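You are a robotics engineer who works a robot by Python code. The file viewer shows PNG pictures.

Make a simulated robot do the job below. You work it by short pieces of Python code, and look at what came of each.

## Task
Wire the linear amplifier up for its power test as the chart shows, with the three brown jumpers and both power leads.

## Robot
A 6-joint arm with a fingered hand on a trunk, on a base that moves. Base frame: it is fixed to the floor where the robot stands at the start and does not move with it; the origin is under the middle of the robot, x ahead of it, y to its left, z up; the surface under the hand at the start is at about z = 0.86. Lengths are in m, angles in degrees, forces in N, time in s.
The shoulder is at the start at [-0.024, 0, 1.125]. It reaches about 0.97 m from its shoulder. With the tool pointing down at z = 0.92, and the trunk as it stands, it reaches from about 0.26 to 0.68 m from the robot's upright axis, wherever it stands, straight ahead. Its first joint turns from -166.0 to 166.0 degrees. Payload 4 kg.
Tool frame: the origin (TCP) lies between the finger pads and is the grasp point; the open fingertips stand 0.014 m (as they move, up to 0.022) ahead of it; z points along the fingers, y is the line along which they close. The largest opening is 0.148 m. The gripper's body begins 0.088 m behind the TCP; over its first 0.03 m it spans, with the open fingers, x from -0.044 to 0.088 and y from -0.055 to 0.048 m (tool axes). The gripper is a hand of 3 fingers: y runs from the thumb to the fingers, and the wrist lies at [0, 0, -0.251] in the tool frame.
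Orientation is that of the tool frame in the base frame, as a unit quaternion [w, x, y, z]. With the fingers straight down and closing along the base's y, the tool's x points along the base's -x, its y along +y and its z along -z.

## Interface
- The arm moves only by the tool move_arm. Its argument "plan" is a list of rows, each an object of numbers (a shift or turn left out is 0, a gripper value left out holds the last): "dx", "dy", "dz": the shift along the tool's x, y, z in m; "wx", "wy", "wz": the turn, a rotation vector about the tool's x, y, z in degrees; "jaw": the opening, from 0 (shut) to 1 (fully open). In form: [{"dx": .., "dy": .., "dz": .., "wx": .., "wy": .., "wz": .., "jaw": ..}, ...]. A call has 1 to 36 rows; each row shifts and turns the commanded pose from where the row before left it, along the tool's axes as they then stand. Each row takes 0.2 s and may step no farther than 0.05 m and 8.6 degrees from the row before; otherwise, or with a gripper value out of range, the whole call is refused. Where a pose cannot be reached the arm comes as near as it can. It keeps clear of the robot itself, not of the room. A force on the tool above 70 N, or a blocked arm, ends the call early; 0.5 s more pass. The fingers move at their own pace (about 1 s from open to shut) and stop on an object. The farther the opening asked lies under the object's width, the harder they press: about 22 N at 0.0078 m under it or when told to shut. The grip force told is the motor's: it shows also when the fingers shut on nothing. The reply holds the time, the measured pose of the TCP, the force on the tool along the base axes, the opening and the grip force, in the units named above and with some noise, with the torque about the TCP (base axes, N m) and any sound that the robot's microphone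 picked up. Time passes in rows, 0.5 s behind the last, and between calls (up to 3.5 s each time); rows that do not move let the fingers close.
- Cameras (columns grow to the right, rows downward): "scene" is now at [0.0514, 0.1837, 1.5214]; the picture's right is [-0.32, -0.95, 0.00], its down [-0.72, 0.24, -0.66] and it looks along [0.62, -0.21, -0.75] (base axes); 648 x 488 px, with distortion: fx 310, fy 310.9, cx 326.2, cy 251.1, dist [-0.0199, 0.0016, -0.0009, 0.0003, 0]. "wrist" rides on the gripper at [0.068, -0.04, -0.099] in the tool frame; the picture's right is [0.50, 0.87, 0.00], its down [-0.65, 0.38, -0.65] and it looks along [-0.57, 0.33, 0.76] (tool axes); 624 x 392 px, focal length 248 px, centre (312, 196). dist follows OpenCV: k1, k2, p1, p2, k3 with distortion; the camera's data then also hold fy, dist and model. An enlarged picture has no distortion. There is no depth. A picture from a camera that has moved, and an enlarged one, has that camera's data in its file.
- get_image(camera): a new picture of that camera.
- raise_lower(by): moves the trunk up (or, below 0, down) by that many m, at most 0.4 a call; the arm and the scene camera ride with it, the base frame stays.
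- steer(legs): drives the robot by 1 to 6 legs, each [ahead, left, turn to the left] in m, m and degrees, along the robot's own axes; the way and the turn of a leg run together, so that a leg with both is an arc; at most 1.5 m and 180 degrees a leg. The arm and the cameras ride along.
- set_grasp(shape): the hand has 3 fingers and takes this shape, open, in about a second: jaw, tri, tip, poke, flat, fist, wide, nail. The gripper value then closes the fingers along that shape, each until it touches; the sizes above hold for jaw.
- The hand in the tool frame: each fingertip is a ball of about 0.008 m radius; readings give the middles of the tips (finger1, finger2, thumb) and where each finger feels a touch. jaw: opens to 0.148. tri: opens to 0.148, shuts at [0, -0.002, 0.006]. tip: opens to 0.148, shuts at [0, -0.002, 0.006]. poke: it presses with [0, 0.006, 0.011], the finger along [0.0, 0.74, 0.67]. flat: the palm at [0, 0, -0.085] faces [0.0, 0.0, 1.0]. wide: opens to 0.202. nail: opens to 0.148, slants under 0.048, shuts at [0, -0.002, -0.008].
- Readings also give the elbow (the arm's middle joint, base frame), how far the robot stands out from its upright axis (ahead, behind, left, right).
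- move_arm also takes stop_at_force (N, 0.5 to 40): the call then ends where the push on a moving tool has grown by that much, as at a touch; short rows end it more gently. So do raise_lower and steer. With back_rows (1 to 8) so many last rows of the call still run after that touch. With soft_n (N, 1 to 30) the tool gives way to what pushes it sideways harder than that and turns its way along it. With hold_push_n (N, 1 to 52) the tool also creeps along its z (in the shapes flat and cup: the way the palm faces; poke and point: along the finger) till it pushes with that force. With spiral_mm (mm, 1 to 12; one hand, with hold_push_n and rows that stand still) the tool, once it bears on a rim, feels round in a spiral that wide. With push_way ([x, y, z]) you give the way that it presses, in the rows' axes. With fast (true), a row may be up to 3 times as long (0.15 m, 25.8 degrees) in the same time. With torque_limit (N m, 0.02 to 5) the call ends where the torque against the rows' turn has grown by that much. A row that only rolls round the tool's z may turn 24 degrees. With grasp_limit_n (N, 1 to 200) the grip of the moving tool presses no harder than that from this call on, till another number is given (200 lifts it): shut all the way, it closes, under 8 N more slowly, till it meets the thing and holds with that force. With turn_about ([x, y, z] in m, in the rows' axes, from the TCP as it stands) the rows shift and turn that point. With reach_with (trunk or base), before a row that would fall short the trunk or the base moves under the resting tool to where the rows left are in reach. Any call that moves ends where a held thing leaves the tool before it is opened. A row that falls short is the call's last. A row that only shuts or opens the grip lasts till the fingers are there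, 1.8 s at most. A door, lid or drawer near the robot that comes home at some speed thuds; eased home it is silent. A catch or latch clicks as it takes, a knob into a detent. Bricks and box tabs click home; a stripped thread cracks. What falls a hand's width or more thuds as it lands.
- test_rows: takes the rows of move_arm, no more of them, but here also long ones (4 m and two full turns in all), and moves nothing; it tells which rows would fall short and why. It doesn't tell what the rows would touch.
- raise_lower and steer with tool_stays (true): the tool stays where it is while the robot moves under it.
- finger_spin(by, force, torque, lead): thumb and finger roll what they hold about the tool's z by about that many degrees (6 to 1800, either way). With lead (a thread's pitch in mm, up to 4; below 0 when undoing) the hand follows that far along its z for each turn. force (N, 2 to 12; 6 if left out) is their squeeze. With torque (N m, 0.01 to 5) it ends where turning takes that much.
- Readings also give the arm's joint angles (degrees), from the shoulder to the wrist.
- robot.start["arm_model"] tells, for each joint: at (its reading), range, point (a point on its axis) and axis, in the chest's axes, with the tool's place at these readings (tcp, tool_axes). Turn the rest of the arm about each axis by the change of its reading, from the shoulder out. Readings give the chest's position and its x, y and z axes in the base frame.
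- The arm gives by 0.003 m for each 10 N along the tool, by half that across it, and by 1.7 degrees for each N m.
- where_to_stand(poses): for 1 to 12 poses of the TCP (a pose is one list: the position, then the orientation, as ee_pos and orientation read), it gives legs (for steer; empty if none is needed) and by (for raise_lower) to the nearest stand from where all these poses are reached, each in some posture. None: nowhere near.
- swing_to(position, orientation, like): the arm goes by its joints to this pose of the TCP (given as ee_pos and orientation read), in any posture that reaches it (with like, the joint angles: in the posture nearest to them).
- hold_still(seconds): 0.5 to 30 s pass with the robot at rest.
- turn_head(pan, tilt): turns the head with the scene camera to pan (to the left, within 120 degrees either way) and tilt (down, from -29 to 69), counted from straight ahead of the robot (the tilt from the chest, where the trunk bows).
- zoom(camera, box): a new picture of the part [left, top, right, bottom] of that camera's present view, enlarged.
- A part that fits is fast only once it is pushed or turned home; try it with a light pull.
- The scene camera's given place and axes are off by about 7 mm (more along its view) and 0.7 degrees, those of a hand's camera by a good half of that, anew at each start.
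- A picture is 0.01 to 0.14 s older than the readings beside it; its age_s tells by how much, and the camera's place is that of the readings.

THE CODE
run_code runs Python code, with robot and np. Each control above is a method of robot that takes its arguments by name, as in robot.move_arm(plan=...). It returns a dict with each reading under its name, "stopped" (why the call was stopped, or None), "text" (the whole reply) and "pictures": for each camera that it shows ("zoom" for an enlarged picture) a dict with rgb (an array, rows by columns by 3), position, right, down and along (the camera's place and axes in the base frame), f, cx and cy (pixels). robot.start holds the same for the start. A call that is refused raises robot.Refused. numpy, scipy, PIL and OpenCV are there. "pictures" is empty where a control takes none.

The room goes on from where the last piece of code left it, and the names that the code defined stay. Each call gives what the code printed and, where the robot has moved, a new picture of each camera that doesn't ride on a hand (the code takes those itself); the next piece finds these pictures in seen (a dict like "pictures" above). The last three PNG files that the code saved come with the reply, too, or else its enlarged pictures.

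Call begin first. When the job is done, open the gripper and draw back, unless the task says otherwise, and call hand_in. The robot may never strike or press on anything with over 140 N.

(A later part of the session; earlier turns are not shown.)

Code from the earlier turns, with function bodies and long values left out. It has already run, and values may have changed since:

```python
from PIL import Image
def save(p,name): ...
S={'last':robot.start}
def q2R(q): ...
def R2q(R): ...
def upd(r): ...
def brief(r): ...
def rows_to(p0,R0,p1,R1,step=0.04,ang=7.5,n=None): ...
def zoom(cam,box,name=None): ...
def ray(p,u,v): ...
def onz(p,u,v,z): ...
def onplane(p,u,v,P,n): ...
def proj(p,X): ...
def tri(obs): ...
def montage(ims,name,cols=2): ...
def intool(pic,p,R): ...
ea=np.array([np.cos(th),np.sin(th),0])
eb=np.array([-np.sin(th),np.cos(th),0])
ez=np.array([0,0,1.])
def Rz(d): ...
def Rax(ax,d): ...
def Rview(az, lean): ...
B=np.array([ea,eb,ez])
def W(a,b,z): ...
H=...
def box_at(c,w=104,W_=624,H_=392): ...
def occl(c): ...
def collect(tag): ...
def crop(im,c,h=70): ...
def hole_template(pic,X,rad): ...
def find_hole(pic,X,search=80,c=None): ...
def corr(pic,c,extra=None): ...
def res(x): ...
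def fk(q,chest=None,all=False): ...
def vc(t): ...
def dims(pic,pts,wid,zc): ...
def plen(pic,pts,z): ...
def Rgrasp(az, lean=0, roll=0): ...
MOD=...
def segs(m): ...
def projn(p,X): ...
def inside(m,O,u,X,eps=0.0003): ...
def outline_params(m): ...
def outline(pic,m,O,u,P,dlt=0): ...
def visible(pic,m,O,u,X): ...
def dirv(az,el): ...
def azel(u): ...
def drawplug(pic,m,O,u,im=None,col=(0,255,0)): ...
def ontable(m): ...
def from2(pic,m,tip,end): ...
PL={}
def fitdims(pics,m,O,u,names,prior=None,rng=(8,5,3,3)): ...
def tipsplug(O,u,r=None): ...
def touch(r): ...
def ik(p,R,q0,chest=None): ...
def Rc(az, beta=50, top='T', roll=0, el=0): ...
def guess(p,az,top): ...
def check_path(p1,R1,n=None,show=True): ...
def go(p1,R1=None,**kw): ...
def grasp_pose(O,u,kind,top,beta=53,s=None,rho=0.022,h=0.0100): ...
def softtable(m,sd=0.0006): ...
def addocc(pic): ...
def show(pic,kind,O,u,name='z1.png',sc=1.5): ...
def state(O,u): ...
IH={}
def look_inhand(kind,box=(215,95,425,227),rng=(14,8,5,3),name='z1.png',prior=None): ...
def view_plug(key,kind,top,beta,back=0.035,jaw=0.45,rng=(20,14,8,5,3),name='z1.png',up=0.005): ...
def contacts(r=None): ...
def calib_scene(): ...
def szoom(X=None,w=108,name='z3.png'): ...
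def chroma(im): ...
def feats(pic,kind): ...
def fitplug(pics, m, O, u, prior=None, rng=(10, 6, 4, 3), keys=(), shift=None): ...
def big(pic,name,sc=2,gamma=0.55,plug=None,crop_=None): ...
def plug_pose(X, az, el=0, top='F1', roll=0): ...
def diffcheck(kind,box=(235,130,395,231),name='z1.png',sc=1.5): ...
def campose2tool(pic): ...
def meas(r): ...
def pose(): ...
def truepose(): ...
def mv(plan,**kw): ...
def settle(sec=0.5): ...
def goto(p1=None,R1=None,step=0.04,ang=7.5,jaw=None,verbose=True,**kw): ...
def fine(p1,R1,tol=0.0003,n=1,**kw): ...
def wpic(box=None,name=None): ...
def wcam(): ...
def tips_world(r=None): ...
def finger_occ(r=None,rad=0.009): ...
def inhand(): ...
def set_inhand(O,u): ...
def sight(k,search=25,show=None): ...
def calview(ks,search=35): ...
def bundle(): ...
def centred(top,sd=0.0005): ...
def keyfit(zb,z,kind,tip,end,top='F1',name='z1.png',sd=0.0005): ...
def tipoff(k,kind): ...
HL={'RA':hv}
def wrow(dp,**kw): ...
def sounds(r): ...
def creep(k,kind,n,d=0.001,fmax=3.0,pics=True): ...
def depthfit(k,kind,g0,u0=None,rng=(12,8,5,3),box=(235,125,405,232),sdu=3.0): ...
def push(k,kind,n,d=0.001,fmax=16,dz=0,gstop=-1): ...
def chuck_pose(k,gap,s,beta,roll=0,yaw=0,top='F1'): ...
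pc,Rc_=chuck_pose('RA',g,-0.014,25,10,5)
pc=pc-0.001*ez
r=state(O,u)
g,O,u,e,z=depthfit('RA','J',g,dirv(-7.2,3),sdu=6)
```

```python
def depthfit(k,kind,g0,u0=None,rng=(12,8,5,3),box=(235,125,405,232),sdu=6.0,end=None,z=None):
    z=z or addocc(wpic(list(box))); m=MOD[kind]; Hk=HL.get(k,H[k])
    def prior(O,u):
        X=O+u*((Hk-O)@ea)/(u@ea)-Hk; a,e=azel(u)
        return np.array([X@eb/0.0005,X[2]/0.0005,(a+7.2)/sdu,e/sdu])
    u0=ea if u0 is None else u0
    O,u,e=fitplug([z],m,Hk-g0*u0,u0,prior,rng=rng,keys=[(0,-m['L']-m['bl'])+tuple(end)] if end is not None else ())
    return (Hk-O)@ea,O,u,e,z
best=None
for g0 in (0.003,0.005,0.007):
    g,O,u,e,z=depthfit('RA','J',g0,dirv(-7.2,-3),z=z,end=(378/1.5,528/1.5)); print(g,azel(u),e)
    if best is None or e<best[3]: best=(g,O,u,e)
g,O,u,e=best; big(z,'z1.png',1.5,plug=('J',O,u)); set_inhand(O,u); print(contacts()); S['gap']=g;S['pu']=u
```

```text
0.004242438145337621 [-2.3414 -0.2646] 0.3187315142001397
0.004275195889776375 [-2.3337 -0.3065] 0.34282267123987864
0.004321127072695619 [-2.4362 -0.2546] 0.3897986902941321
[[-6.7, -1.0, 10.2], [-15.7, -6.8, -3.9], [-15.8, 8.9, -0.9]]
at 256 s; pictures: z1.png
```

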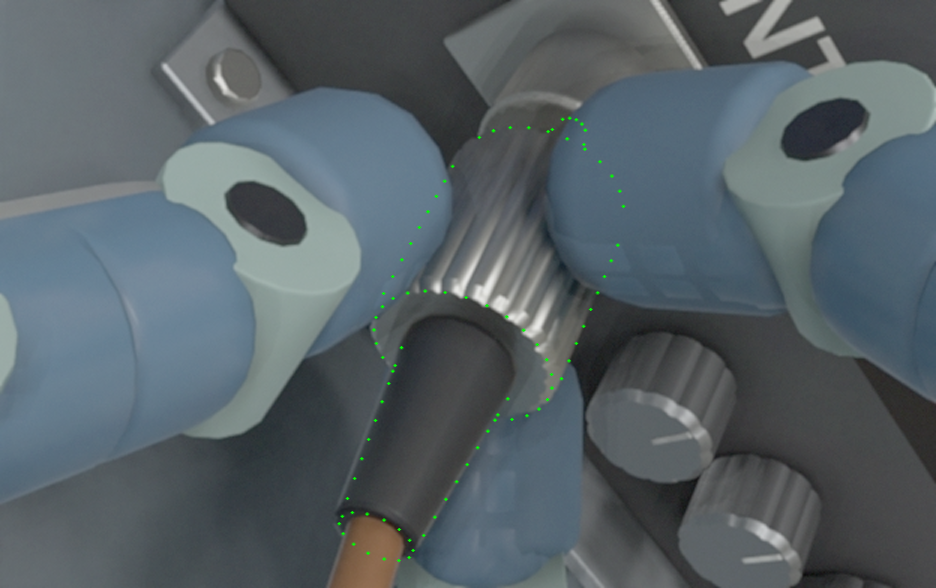

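```python
def push(k,kind,n,d=0.001,fmax=20,gstop=-1,yield_=0.00012,box=(235,115,405,222)):
    ims=[]; r=S['last']; F=B@np.array(r.get('mean force',[0,0,0]))
    for i in range(n):
        lat=np.clip(F[1:]*yield_,-0.0004,0.0004)*(np.abs(F[1:])>0.8)
        r=mv([wrow(d*ea+lat[0]*eb+lat[1]*ez),{},{},{}]); F=B@np.array(r.get('mean force',r['contact_force']))
        z=addocc(wpic(list(box))); O,u=inhand(); cmd=(pose()[0]+pose()[1]@IH['O']-H[k])@ea
        print('cmd %.1f'%(cmd*1000),'front',np.round(B@(O-H[k])*1000,1),'F',np.round(F,1),'T',np.round(B@np.array(r['wrist_torque']),2),'g',r['grip_force'],'w',r['width'],[int(t is not None) for t in r.get('touch',[])],sounds(r),r['stopped'] or '')
        ims.append(big(z,None,1,plug=(kind,O,u))['drawn'])
        if r['stopped'] or np.linalg.norm(F)>fmax or sounds(r): break
    return ims
ims=push('RA','J',10,fmax=18); montage(ims[-6:],'m1.png')
```

```text
cmd -3.1 front [-4.1 -1.1 -1.8] F [1.  2.7 1. ] T [ 0.02 -0.07  0.02] g 22.1 w 0.015 [1, 1, 1] [] 
cmd -2.1 front [-3.8 -0.5 -1.6] F [-2.1  1.4  0.5] T [ 0.   -0.03  0.02] g 21.4 w 0.0151 [1, 1, 1] [] 
cmd -1.1 front [-3.3 -0.8 -1.8] F [-4.5  1.5  1.5] T [ 0.01 -0.04  0.03] g 22.1 w 0.0151 [1, 1, 1] [] 
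cmd -0.1 front [-3.2 -0.7 -1.1] F [-5.1  1.4  0.1] T [-0.02 -0.08  0.05] g 22.4 w 0.0151 [1, 1, 1] [] 
cmd 0.9 front [-3.  -1.  -1.2] F [-7.5  1.3  0.9] T [-0.   -0.04  0.03] g 22.1 w 0.0151 [1, 1, 1] [] 
cmd 1.9 front [-2.8 -1.  -0.8] F [-9.6  1.8  1.6] T [-0.02 -0.09  0.04] g 22.0 w 0.015 [1, 1, 1] [] 
cmd 2.9 front [-2.6 -1.  -0.2] F [-11.3   0.7   1.8] T [ 0.   -0.01  0.05] g 22.1 w 0.015 [1, 1, 1] [] 
cmd 3.9 front [-2.  -0.9 -0.2] F [-13.8   1.4   1.8] T [ 0.05 -0.06  0.05] g 22.0 w 0.0152 [1, 1, 1] [] 
cmd 4.9 front [-1.8 -1.5  0.4] F [-13.8   0.9   0.1] T [-0.04 -0.05  0.01] g 22.2 w 0.0152 [1, 1, 1] [] 
cmd 5.9 front [-0.3 -1.   0. ] F [-12.3   0.9   0.2] T [ 0.02 -0.06 -0.04] g 21.9 w 0.0152 [1, 1, 1] []
at 266 s; pictures: scene, m1.png
```

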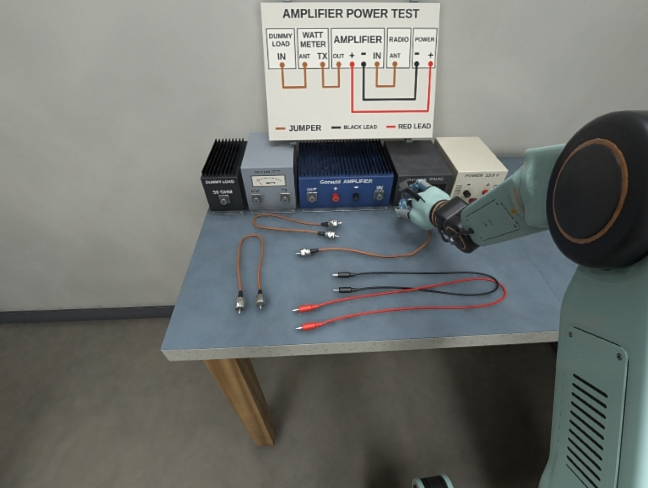

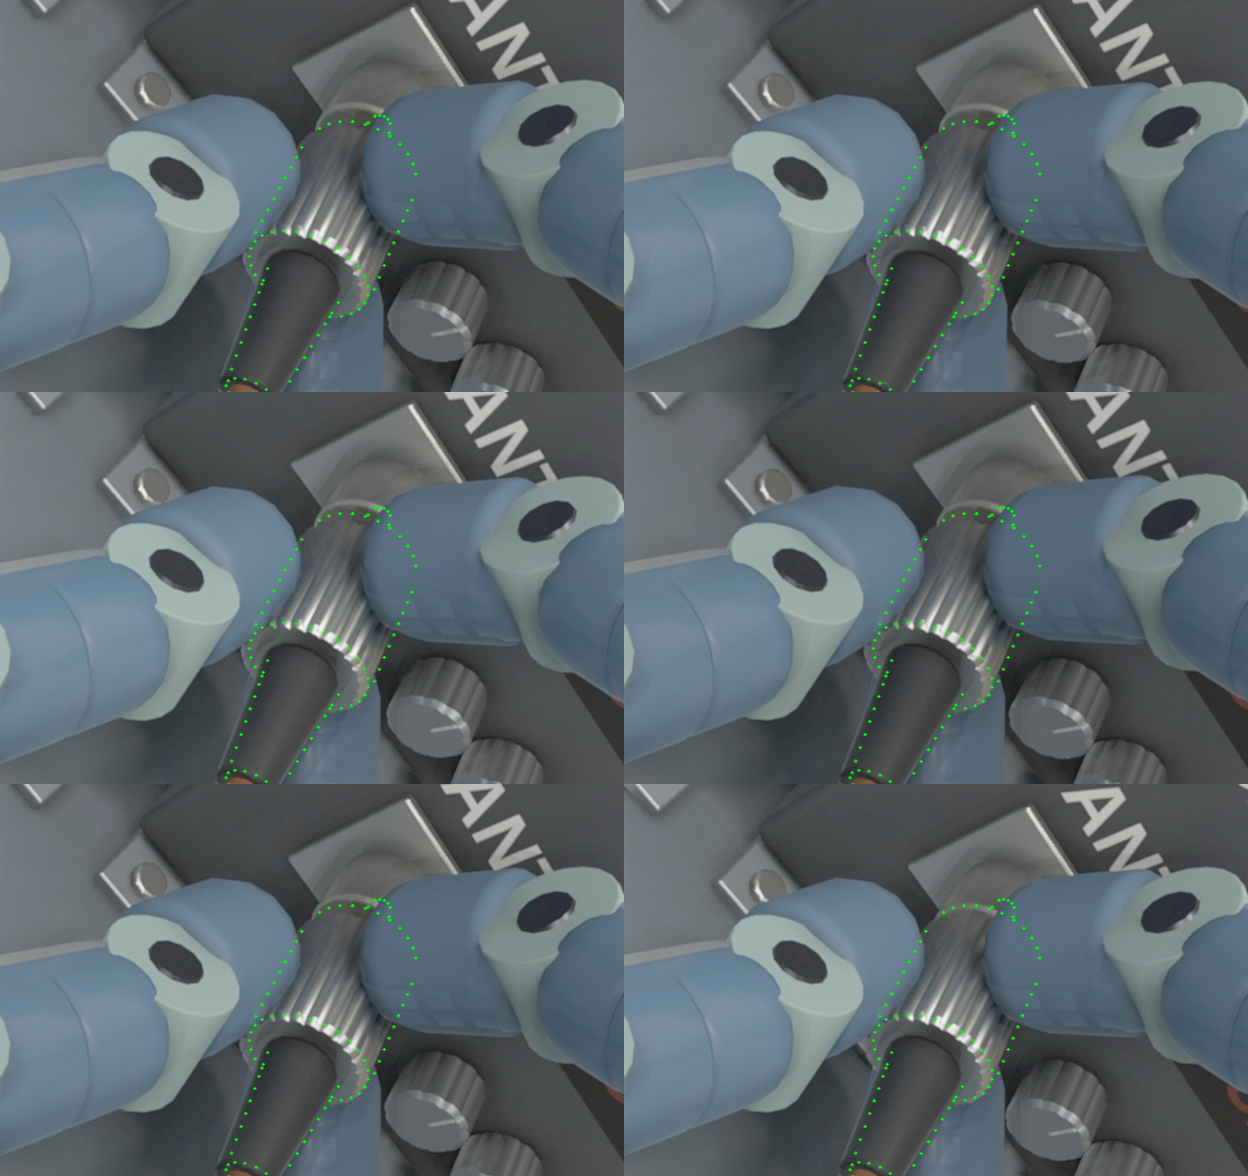

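```python
ims=push('RA','J',6,fmax=19); montage(ims[-4:],'m1.png')
```

```text
cmd 6.9 front [ 0.8 -1.4 -0.4] F [-12.5   0.4   0.7] T [ 0.02 -0.03 -0.05] g 22.2 w 0.0149 [1, 1, 1] ['heard: snap']
at 266 s; pictures: scene, m1.png
```

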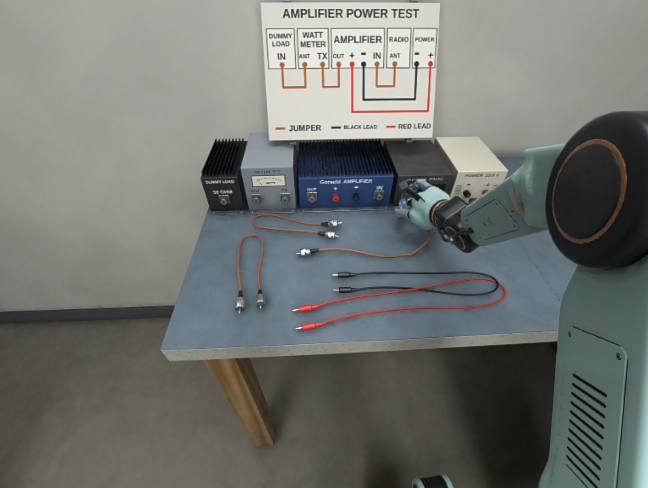

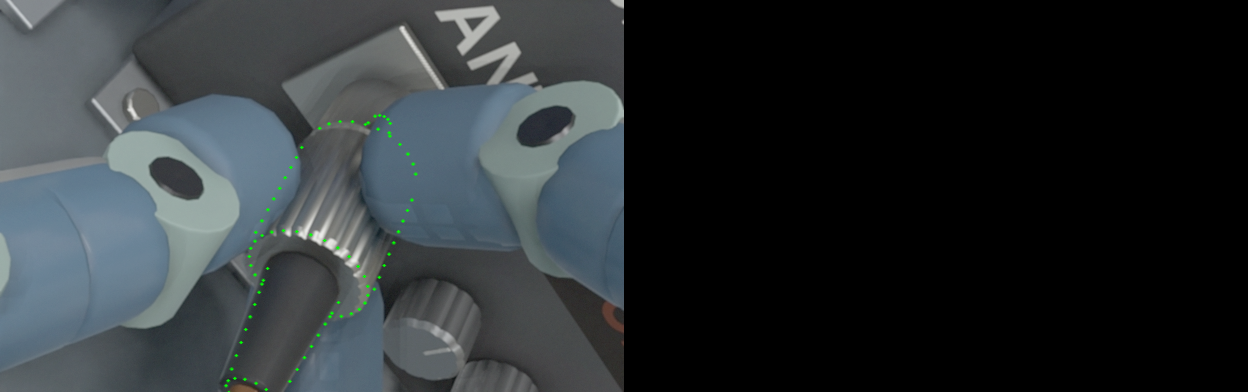

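```python
ims=push('RA','J',2,fmax=17)
def unload(target=0.0,n=6,tol=1.0):
    for i in range(n):
        r=settle(); F=B@np.array(r['mean force']); e=F-[target,0,0]
        if np.abs(e).max()<tol: break
        d=np.clip(e*[0.00038,0.0002,0.0002],-0.004,0.004); mv([wrow(B.T@d)])
    print('unload F',np.round(F,1),'front',np.round(B@(inhand()[0]-H[S['k']])*1000,1)); return F
S['k']='RA'
unload(0); unload(4.0); unload(0)
r=mv([{'jaw':0.2},{'jaw':0.25},{}]); brief(r)
r=goto(pose()[0]-0.015*ea+0.02*ez,step=0.004,jaw=0.3); settle()
box=box_at(proj(wcam(),H['RA']-0.018*ea),150)
g,O,u,e,z=depthfit('RA','J',0.0,box=box); print(g,azel(u),e); big(z,'z1.png',2,plug=('J',O,u));
```

```text
cmd 7.9 front [ 1.8 -0.4  0.1] F [-13.    0.5   0.6] T [ 0.02 -0.05 -0.04] g 21.7 w 0.0149 [1, 1, 1] [] 
cmd 8.9 front [ 1.7 -0.6 -0.1] F [-14.3   0.1   0.7] T [ 0.01 -0.05 -0.04] g 22.2 w 0.0149 [1, 1, 1] [] 
unload F [-0.6 -0.2 -0.6] front [ 1.4  0.1 -0.5]
unload F [ 4.2 -0.3  0.1] front [ 1.1 -0.5 -0.4]
unload F [ 0.7 -0.3  0.3] front [ 1.  -0.4 -0.5]
t 278.5 pos [0.6677, -0.1253, 0.9064] q [0.08, 0.828, 0.157, 0.532] F [-0.9, -0.1, 0.0] T [0.01, 0.02, -0.01] w 0.0373 g 0.0 stop None
    ['mean force: [0.16, -0.22, -0.08]', "joints allow a turn about the tool's z of: [250.0, -90.0]"]
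t 280.3 pos [0.6507, -0.1232, 0.9255] q [0.081, 0.828, 0.157, 0.532] F [0.2, -0.1, 0.3] T [0.02, 0.02, -0.01] w 0.0447 g 0.0 stop None
    ["joints allow a turn about the tool's z of: [250.0, -90.0]"]
-0.0003342572214225637 [-5.0932  0.6512] 0.5377608861961318
at 281 s; pictures: scene, z1.png
```

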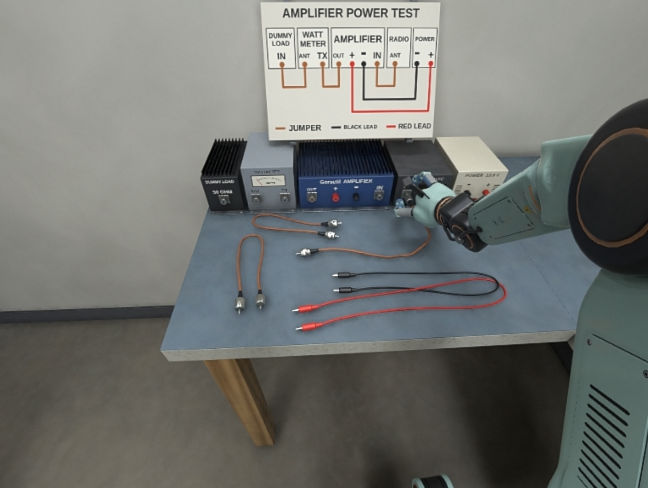

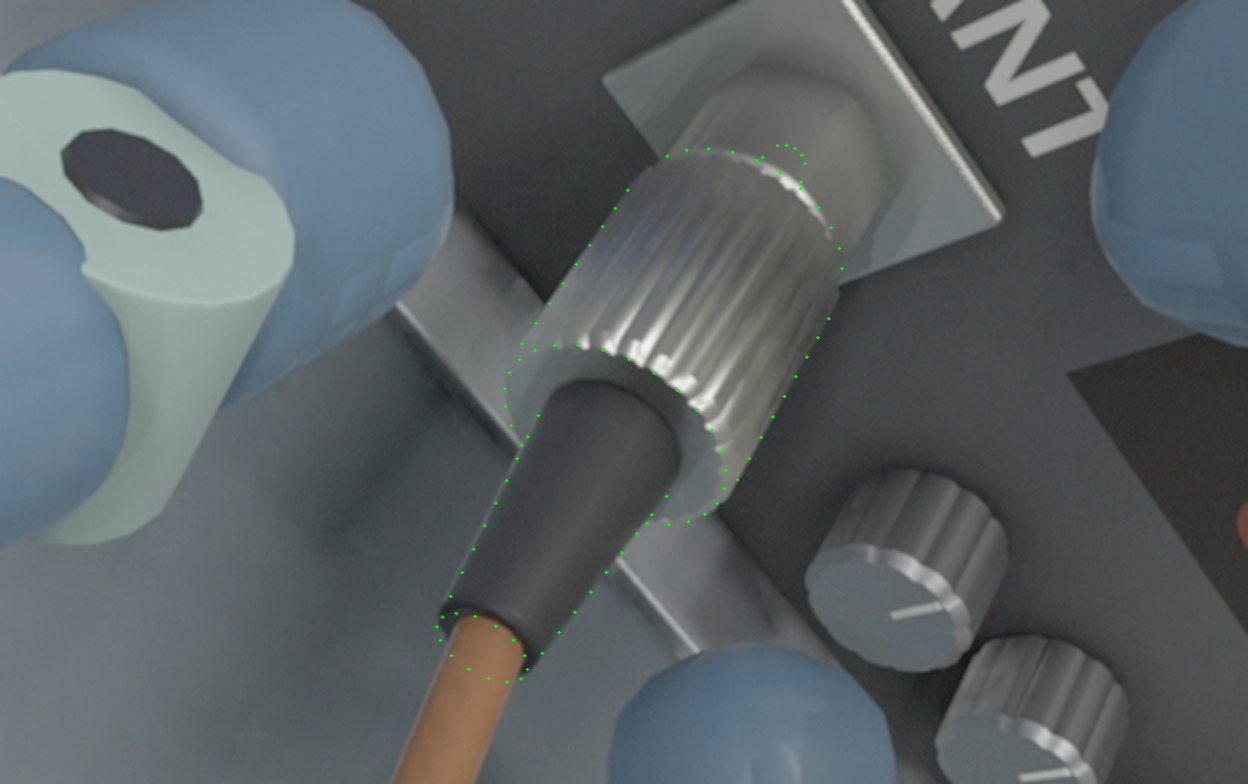

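```python
go(pose()[0]-0.03*ea+0.05*ez,step=0.015)
go([0.58,-0.02,1.0],Rc(45,45,'F1'),step=0.025,ang=6); settle(); print(S['last']['joint angles'])
s=szoom(np.array([0.54,0.12,0.87]),w=140,name='z3.png')
```

```text
[18.6, 11.6, 0.0, 92.8, 55.9, 54.9, -33.1]
at 285 s; pictures: scene, z3.png
```

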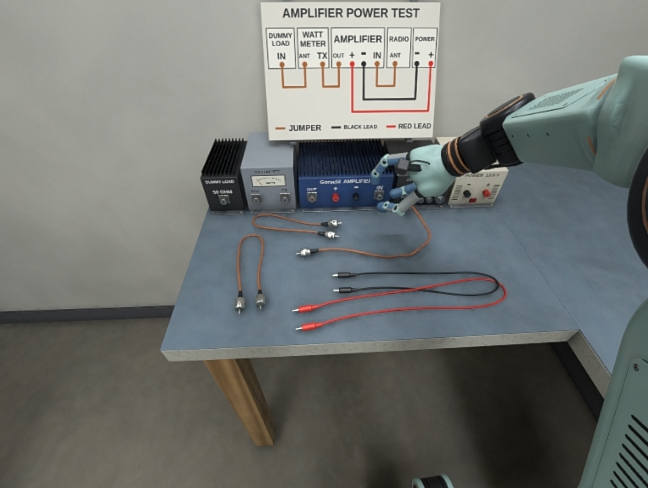

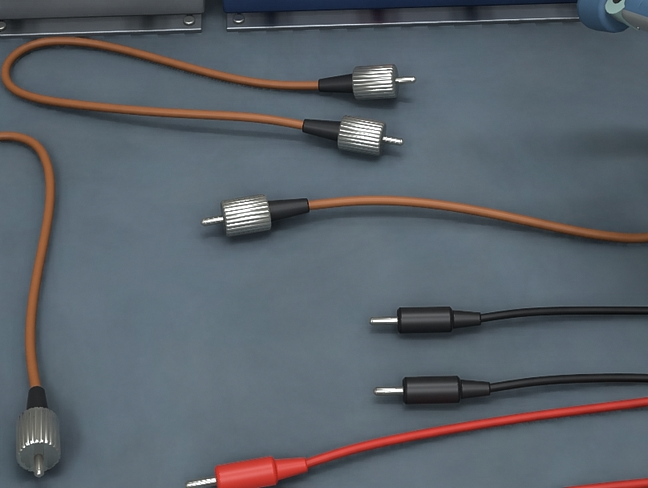

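```python
def from_scene(s,key,kind,tip,end):
    m=MOD[kind]; O,u,L=from2(s,m,tip,end)
    O,u,e=fitplug([s],m,O,u,softtable(m),rng=(8,5,3),keys=[(0,m['pin'])+tuple(tip),(0,-m['L']-m['bl'])+tuple(end)]); PL[key]=(O,u); print(key,O,np.round(azel(u),1),round(L,4),round(e,2))
from_scene(s,'J2b','J',(202,222),(309,205)); from_scene(s,'J1a','J',(415,79),(319,86)); from_scene(s,'J1b','J',(403,142),(303,126))
from_scene(s,'Ka','B',(371,322),(481,318)); from_scene(s,'Kb','B',(375,391),(490,387))
pg,Rg=grasp_pose(*PL['J2b'],'J','F1',40); go(pg-Rg[:,2]*0.035+[0,0,0.04],Rg,step=0.025,ang=6,jaw=0.45)
z=view_plug('J2b','J','F1',40,up=0.012,rng=(12,8,5,3))
```

```text
J2b [0.5665 0.1644 0.8694] [90.1 -2.6] 0.0529 0.05
J1a [0.6534 0.0608 0.8692] [-91.7  -1.8] 0.0519 0.15
J1b [0.6094 0.077  0.8693] [-111.7   -1.7] 0.0528 0.04
Ka [0.4909 0.0941 0.8666] [80.6 -1.6] 0.0504 0.34
Kb [0.4514 0.1    0.8666] [81.9  0. ] 0.0505 0.29
J2b [0.5672 0.1654 0.8672] [93.942   2.0496] 0.26 [7.1, 30.9, 0.0, 76.0, 52.6, 77.0, -57.5]
at 289 s; pictures: scene, z1.png
```

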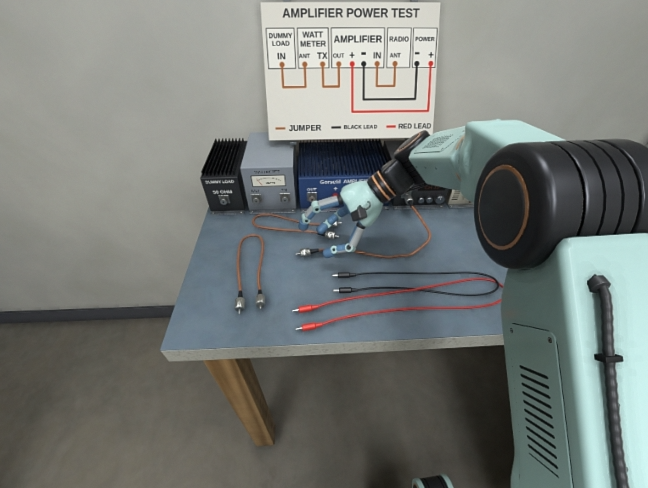

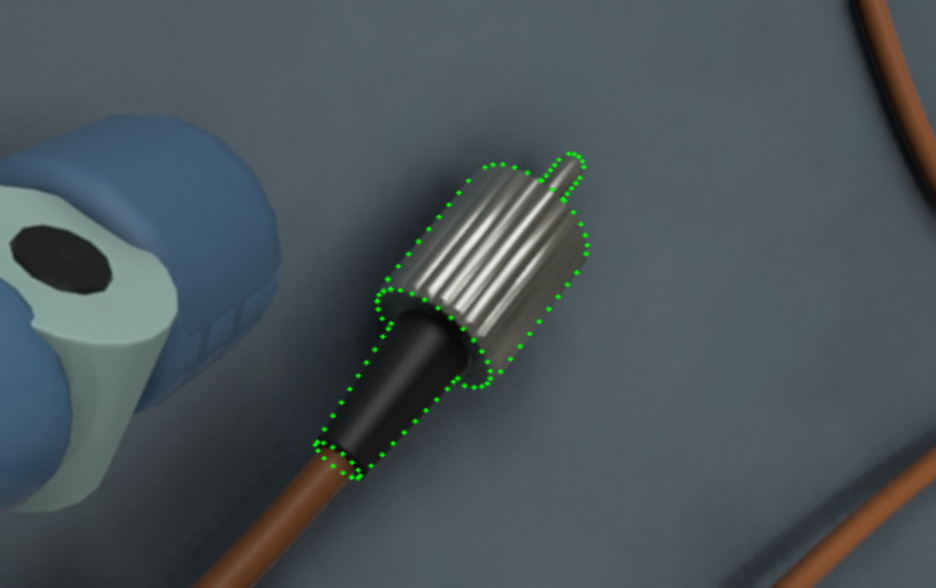

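```python
def pick_down(key,kind,top,beta=40,s=-0.015,jaw0=0.185,rho=0.022,press=3.0):
    O,u=PL[key]; pg,Rg=grasp_pose(O,u,kind,top,beta,s=s,rho=rho); uh=np.array([u[0],u[1],0])
    mv([{'jaw':jaw0}])
    r=fine(pg+[0,0,0.018]-0.004*uh,Rg,step=0.01); 
    r=goto(pg+[0,0,0.003],Rg,step=0.003,stop_at_force=4,verbose=False)
    if r['stopped']: brief(r)
    for i in range(8):
        r=mv([wrow([0,0,-0.001]),{},{}])
        if r['mean force'][2]>press: break
    set_inhand(O,u); state(O,u)
def close_steps(key,jaws=(0.15,0.12,0.095),dz=(0.0012,0.001,0.0003),lim=15):
    O,u=PL[key]
    for j,d in zip(jaws,dz):
        r=mv([wrow([0,0,-d],jaw=j),{}],grasp_limit_n=lim); state(O,u)
    set_inhand(O,u)
def ihpic(name='z1.png',box=(235,130,395,231)):
    z=addocc(wpic(list(box))); S['z']=z; S['zb']=big(z,name,2); return z
pick_down('J2b','J','F1'); close_steps('J2b')
r=goto(pose()[0]+[0,0,0.008],step=0.002,verbose=False); state(*inhand()); settle(2)
r=goto(pose()[0]+[0,0,0.010],step=0.003,verbose=False); state(*inhand()); print(contacts()); ihpic();
```

```text
w 0.0281 g 0.1 ['mean force: [-2.11, 0.78, 5.18]', 'touch: [-, -, [-0.0047, -0.0223, 0.0143]]']
[[3.5, -1.0, 26.7], [-16.6, -19.5, 2.5], [-17.2, 17.4, 2.8]]
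w 0.0233 g 3.2 ['mean force: [0.55, 0.46, 3.13]', 'touch: [-, [-0.0115, 0.0035, 0.0051], [-0.0044, -0.0152, 0.0098]]']
[[0.3, -1.4, 21.3], [-15.0, -17.4, 2.3], [-16.4, 13.2, 2.8]]
w 0.022 g 12.6 ['mean force: [-0.02, 0.18, 5.05]', 'touch: [[0.0051, 0.0044, 0.0091], [-0.0115, 0.0039, 0.0031], [-0.0018, -0.0126, 0.004]]']
[[-7.0, -0.3, 18.5], [-15.5, -14.7, 4.6], [-15.5, 13.3, 3.4]]
w 0.0218 g 15.3 ['mean force: [-0.04, 0.49, 4.97]', 'touch: [[0.0049, 0.0037, 0.0091], [-0.0112, 0.0037, 0.0037], [-0.0021, -0.0116, 0.0034]]']
[[-6.1, -0.2, 18.5], [-14.9, -14.1, 4.5], [-14.6, 13.4, 3.5]]
w 0.0217 g 6.9 ['mean force: [0.0, 0.24, -0.2]', 'touch: [-, [-0.0128, 0.0032, 0.0052], [-0.0021, -0.0123, 0.005]]']
[[-5.1, -1.1, 17.5], [-14.8, -14.4, 2.7], [-14.7, 13.8, 2.9]]
w 0.0215 g 6.7 ['mean force: [0.28, 0.33, -0.27]', 'touch: [-, [-0.012, 0.003, 0.0049], [-0.003, -0.0131, 0.0051]]']
[[-5.1, -1.1, 17.3], [-14.8, -14.8, 4.0], [-15.2, 14.4, 2.4]]
[None, [-15.4, -8.9, 2.3], [-15.4, 9.5, 2.0]]
at 309 s; pictures: scene, z1.png
```

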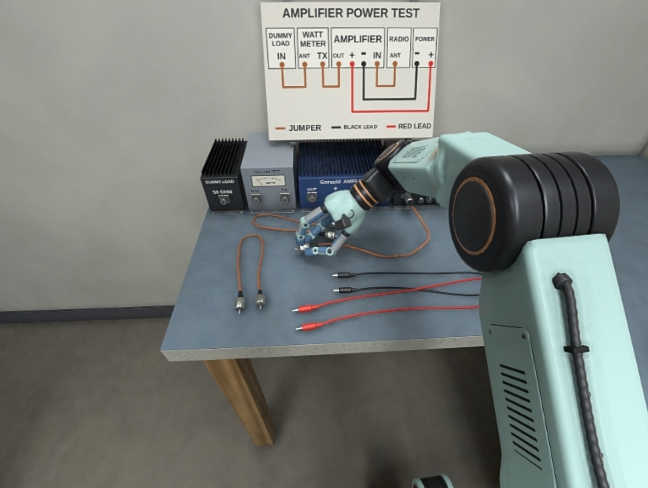

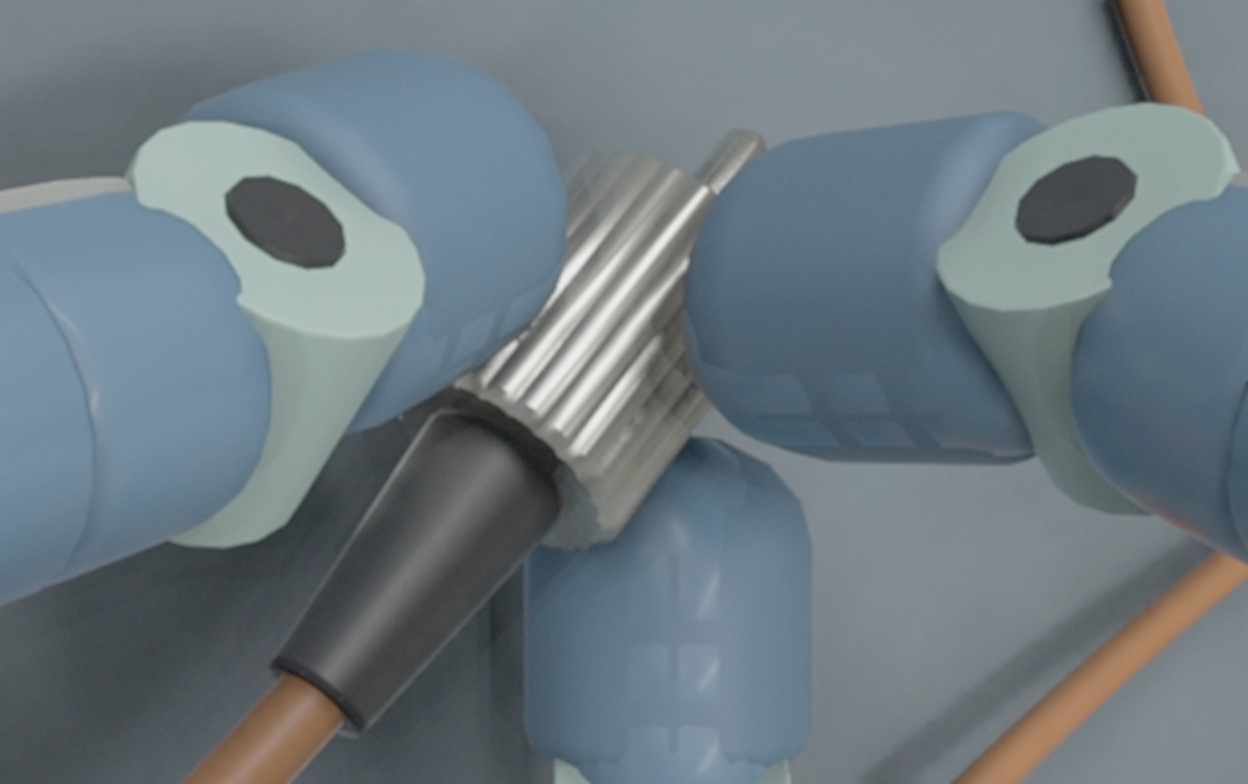

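```python
q=keyfit(S['zb'],S['z'],'J',(742,149),(317,695),name=None)
def carry(wps,top='F1',step=0.012,ang=4):
    for X,az,rl in wps:
        r=go(*plug_pose(X,az,roll=rl,top=top),step=step,ang=ang)
        if r['stopped']: return False
    r=settle(); print('carried',r['joint angles'],r['grip_force'],r['mean force'],r.get('touch')); return True
ROLL=22
carry([([0.575,0.13,0.92],80,0),([0.59,0.05,0.925],45,5),([0.62,-0.02,0.92],15,15),(H['AI']-0.04*ea-0.002*ez+0.005*eb,-7.2,ROLL)])
hv,sc_,im=sight('AI'); Image.fromarray(im).save('z2.png'); ihpic();
```

```text
in hand [-0.5  0.  18.5] [0.559 0.313 0.768] azel [94.4 -0.2] moved [ 0.5  0.5 -0.5] e 0.33 [[-6.1, -0.2, 17.6], [-15.3, -13.8, 4.0], [-15.5, 15.4, 2.4]]
carried [10.5, 16.3, 0.0, 106.4, 111.2, 18.5, -35.2] 7.2 [0.26, 0.06, -0.49] [None, [-0.0107, 0.0031, 0.0055], [-0.0026, -0.0133, 0.0052]]
sight AI score 83 occ False offset [ 0.   -0.05 -0.6 ]
at 317 s; pictures: scene, z2.png, z1.png
```

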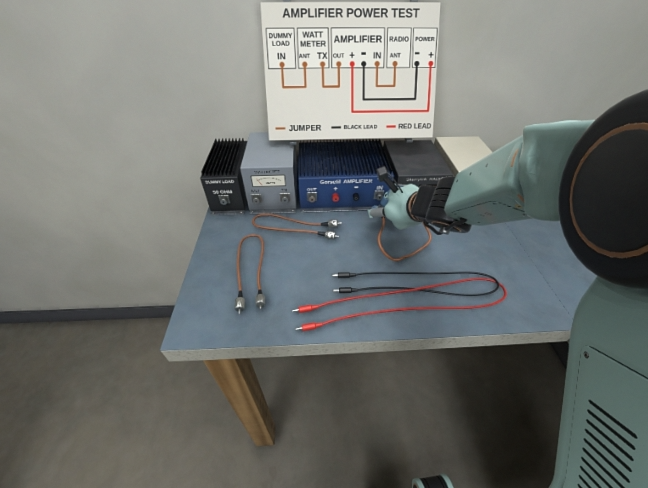

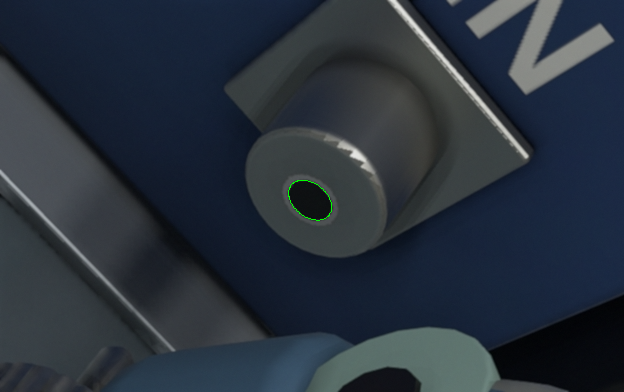

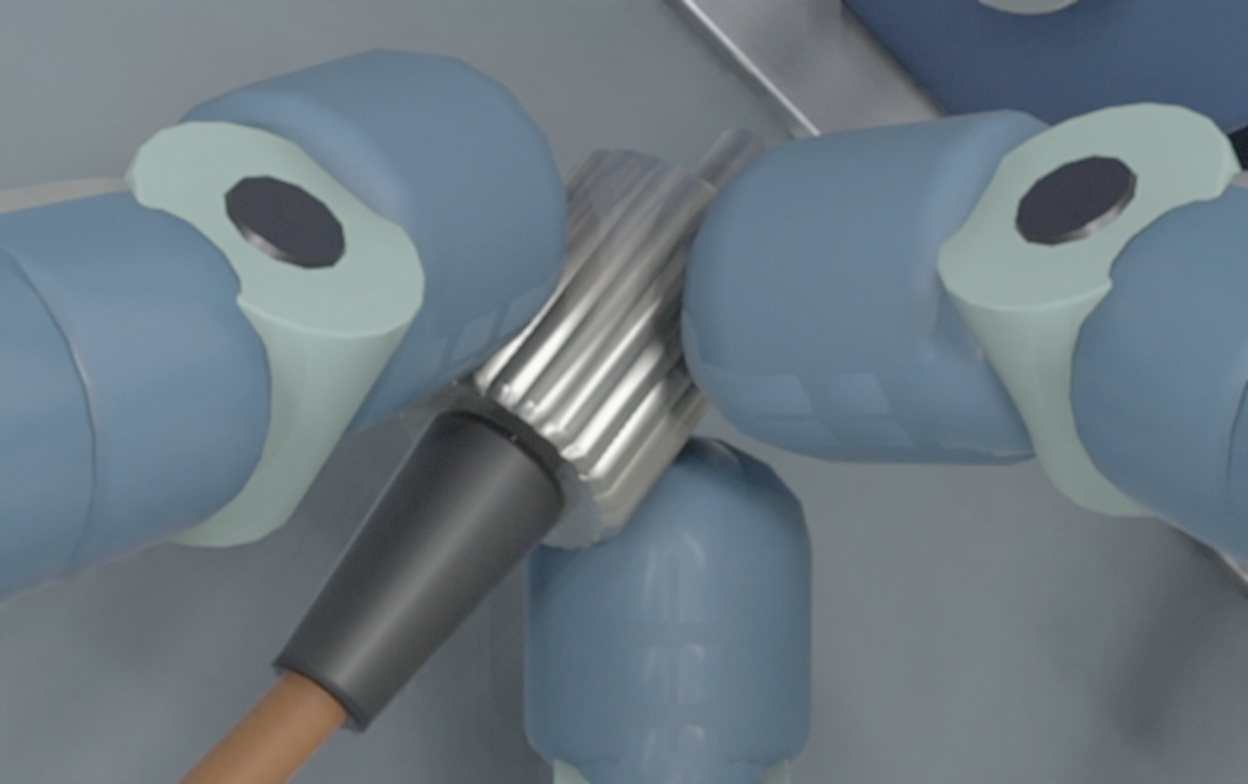

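```python
def start_pin(k,kind,roll,top='F1',fmax=6.0,n=14,hv=None):
    m=MOD[kind]; S['k']=k
    hv=H[k] if hv is None else hv
    fine(*plug_pose(hv-(m['pin']+0.006)*ea,-7.2,roll=roll,top=top),step=0.005)
    h2,sc_,im=sight(k,search=12)
    if sc_>50 and np.linalg.norm(h2-hv)<0.0015: hv=0.5*(hv+h2)
    HL[k]=hv
    goto(*plug_pose(hv-(m['pin']+0.001)*ea,-7.2,roll=roll,top=top),step=0.003,verbose=False)
    ims=creep(k,kind,n,fmax=fmax); montage([ims[0],ims[min(2,len(ims)-1)],ims[len(ims)//2],ims[-1]],'m1.png')
start_pin('AI','J',ROLL,hv=hv)
```

```text
sight AI score 71 occ False offset [ 0.    0.23 -0.5 ]
cmd 0.0 tip [ 0.   0.1 -0.6] F [0.8 0.2 0.1] g 6.5 w 0.0215 [False, True, True] [] 
cmd 1.0 tip [ 1.   0.1 -0.6] F [-0.  -0.2 -0.3] g 7.2 w 0.0215 [False, True, True] [] 
cmd 2.0 tip [ 2.   0.1 -0.6] F [-0.2 -0.6 -0.4] g 7.1 w 0.0216 [False, True, True] [] 
cmd 3.0 tip [ 3.   0.1 -0.6] F [-0.8  0.1 -0.3] g 7.0 w 0.0213 [False, True, True] [] 
cmd 4.0 tip [ 4.   0.1 -0.6] F [-2.  -0.2 -0.1] g 10.2 w 0.023 [True, True, True] [] 
cmd 5.0 tip [4.2 0.2 0.5] F [-2.2 -0.3 -0.1] g 10.9 w 0.023 [True, True, True] [] 
cmd 6.0 tip [5.  0.2 0.9] F [-2.8 -0.3  1.6] g 14.8 w 0.0219 [True, True, True] [] 
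cmd 7.0 tip [ 5.4 -0.2  1.4] F [-4.2 -1.   1.6] g 15.3 w 0.0219 [True, True, True] [] 
cmd 8.0 tip [6.8 0.2 0.5] F [-4.9 -1.6  1.3] g 15.9 w 0.0213 [True, True, True] [] 
cmd 9.0 tip [7.2 0.2 1.1] F [-4.3 -1.9  0.4] g 14.9 w 0.0214 [True, True, True] [] 
cmd 10.0 tip [6.3 0.9 1.7] F [-6.9 -2.   0.9] g 15.0 w 0.0215 [True, True, True] []
at 331 s; pictures: scene, m1.png
```

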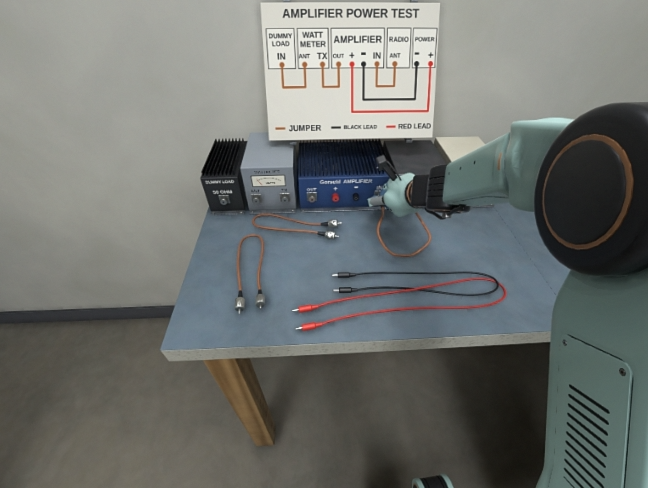

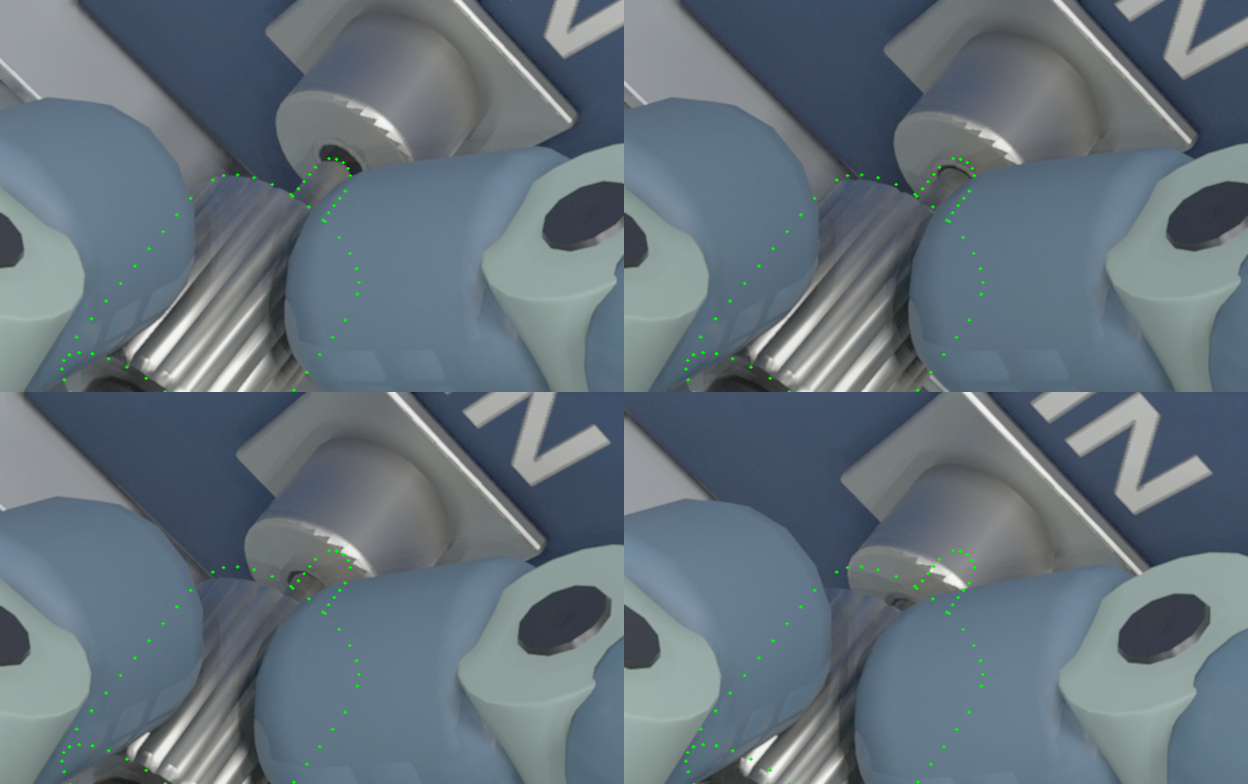

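```python
def letgo(k,kind,g0=0.0045):
    r=mv([wrow(-0.001*ea,jaw=0.135),wrow(-0.001*ea,jaw=0.17),wrow(-0.0005*ea,jaw=0.21),{},{}]); 
    r=goto(pose()[0]-0.010*ea+0.008*ez,step=0.004,jaw=0.28,verbose=False); settle()
    g,O,u,e,z=depthfit(k,kind,g0,dirv(-7.2,7),box=box_at(proj(wcam(),H[k]-0.018*ea),170),sdu=10,rng=(16,12,8,5,3)); print('gap',round(g*1000,1),np.round(azel(u),1),round(e,2)); big(z,'z1.png',1.5,plug=(kind,O,u)); S['gap']=g; S['pl']=(O,u)
letgo('AI','J')
for beta,roll in [(25,15),(25,22),(28,22)]:
    print(beta,roll); check_path(*chuck_pose('AI',S['gap'],-0.014,beta,roll,0))
```

```text
gap 5.2 [-10.5   9.1] 0.6
25 15
PATH BAD min [  7.  19. 104. 129.  18. -94.   0.] max [  9.  21. 109. 167.  29. -54.   0.] end [  7.  21. 109. 167.  29. -94.   0.]
25 22
path ok min [  8.  19. 104. 127.  19. -81.   0.] max [ 10.  22. 109. 160.  31. -50.   0.] end [  8.  22. 109. 160.  31. -81.   0.]
28 22
path ok min [  9.  19. 103. 122.  19. -75.   0.] max [ 10.  21. 108. 153.  27. -45.   0.] end [  9.  21. 108. 153.  27. -75.   0.]
at 334 s; pictures: scene, z1.png
```

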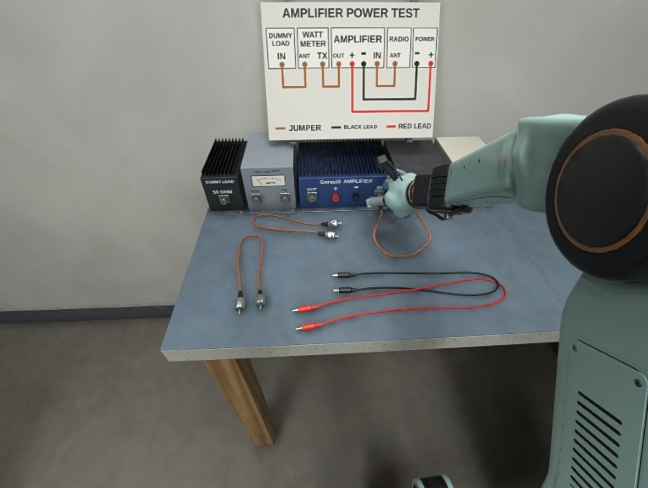

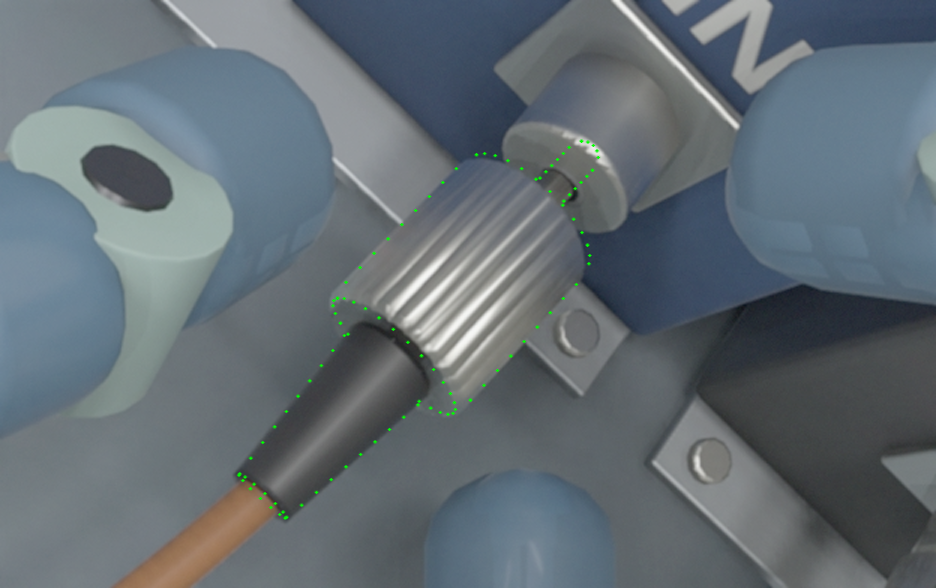

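```python
def chuck(k,kind,beta,roll,top='F1',yaw=0,s=None,jawpre=0.2):
    g=S['gap']; O,u=S['pl']; s=s or (-0.014 if kind=='J' else -0.015)
    pc,Rc_=chuck_pose(k,g,s,beta,roll,yaw,top); pc=pc-0.0008*ez
    go(pc+0.012*ez-0.008*ea,Rc_,step=0.004,ang=3); r=fine(pc,Rc_,step=0.003,stop_at_force=3)
    r=mv([{'jaw':jawpre},{},{}]); state(O,u)
    r=mv([{'jaw':0.0}],grasp_limit_n=6); r=state(O,u)
    r=mv([wrow(0.0015*ea,jaw=0.0),{},{}],grasp_limit_n=22); r=state(O,u); print('F',B@np.array(r['mean force']))
    set_inhand(H[k]-g*ea,ea)
def home(k,kind,fmax=21,n=18):
    ims=push(k,kind,n,fmax=fmax); ok=bool(sounds(S['last'])); montage([ims[0],ims[-1]],'m1.png'); return ok
def finish(k,kind,pull=3.5):
    push(k,kind,1); unload(0); unload(pull); unload(0)
    r=mv([{'jaw':0.2},{'jaw':0.25},{}])
    r=goto(pose()[0]-0.012*ea+0.02*ez,step=0.004,jaw=0.3,verbose=False); settle()
    g,O,u,e,z=depthfit(k,kind,0.0,box=box_at(proj(wcam(),H[k]-0.018*ea),150)); print('final gap',round(g*1000,1),np.round(azel(u),1),round(e,2)); big(z,'z1.png',1.5)
chuck('AI','J',28,22)
if home('AI','J'): finish('AI','J')
```

```text
w 0.0284 g 0.0 ['mean force: [-0.09, 0.04, 0.0]']
[[0.9, -7.0, 18.2], [-20.7, -15.2, -14.2], [-19.6, 20.6, 1.3]]
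w 0.0169 g 6.4 ['mean force: [1.23, -0.7, 1.36]', 'touch: [[0.0084, 0.0052, 0.009], [-0.0082, 0.004, 0.0051], [-0.0008, -0.0099, 0.0044]]']
[[-3.4, -5.9, 13.0], [-17.8, -10.8, -8.1], [-17.2, 15.0, 1.5]]
w 0.0176 g 21.8 ['mean force: [0.17, -0.56, 2.8]', 'touch: [[0.0085, 0.0048, 0.0072], [-0.0086, 0.0041, 0.0044], [-0.0014, -0.0116, 0.0038]]']
[[-3.7, -5.3, 13.5], [-15.9, -9.5, -6.6], [-16.4, 13.2, 2.8]]
F [ 0.2388 -0.5343  2.8   ]
cmd -4.1 front [-4.5 -0.7  0.9] F [-1.7 -0.1  1.8] T [ 0.01 -0.09  0.01] g 22.3 w 0.0173 [1, 1, 1] [] 
cmd -3.1 front [-4.5 -0.5  1. ] F [-3.5  0.1  1.7] T [-0.01 -0.03  0.02] g 21.8 w 0.0173 [1, 1, 1] [] 
cmd -2.1 front [-4.5 -0.5  1. ] F [-3.8  0.5  1.4] T [-0.02 -0.04  0.02] g 21.9 w 0.0173 [1, 1, 1] [] 
cmd -1.1 front [-4.2  0.   1. ] F [-6.1 -0.2  1.3] T [-0.01 -0.03  0.01] g 22.2 w 0.0173 [1, 1, 1] [] 
cmd -0.1 front [-4.2 -0.5  0.6] F [-7.   0.3  1.7] T [-0.01 -0.02 -0.01] g 22.2 w 0.0173 [1, 1, 1] [] 
cmd 0.9 front [-3.5 -0.1  1. ] F [-8.1 -1.3  1.2] T [ 0.   -0.01  0.  ] g 21.7 w 0.0173 [1, 1, 1] [] 
cmd 1.9 front [-3.  -0.1  1.8] F [-10.3  -1.1   1.1] T [ 0.01 -0.03  0.  ] g 22.1 w 0.0171 [1, 1, 1] [] 
cmd 2.9 front [-2.1 -1.6  1.3] F [-11.   -0.3   1.8] T [0.03 0.   0.01] g 22.1 w 0.0178 [1, 1, 1] [] 
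cmd 3.9 front [-2.2 -0.8  1.7] F [-11.9  -0.3   0.7] T [-0.01 -0.01  0.01] g 21.8 w 0.018 [1, 1, 1] [] 
cmd 4.9 front [-0.7 -1.3  1.5] F [-13.1  -0.8   0.3] T [-0.01  0.02 -0.01] g 21.7 w 0.0181 [1, 1, 1] [] 
cmd 5.9 front [ 1.6 -1.7  0.7] F [-10.   -1.1   1.1] T [-0.04 -0.02  0.  ] g 22.0 w 0.018 [1, 1, 1] ['heard: snap'] 
cmd 6.9 front [ 2.4 -1.6  0.5] F [-10.4  -0.8   0.6] T [-0.02 -0.02 -0.02] g 22.6 w 0.0181 [1, 1, 1] [] 
unload F [-1.   0.  -0.5] front [ 0.8 -1.6  1.3]
unload F [ 3.1 -0.4  0.6] front [ 1.3 -0.7  2.7]
unload F [ 0.3 -0.   0.2] front [ 1.  -1.7  1.9]
final gap -0.5 [-6.6 -0.5] 0.61
at 371 s; pictures: scene, m1.png, z1.png
```

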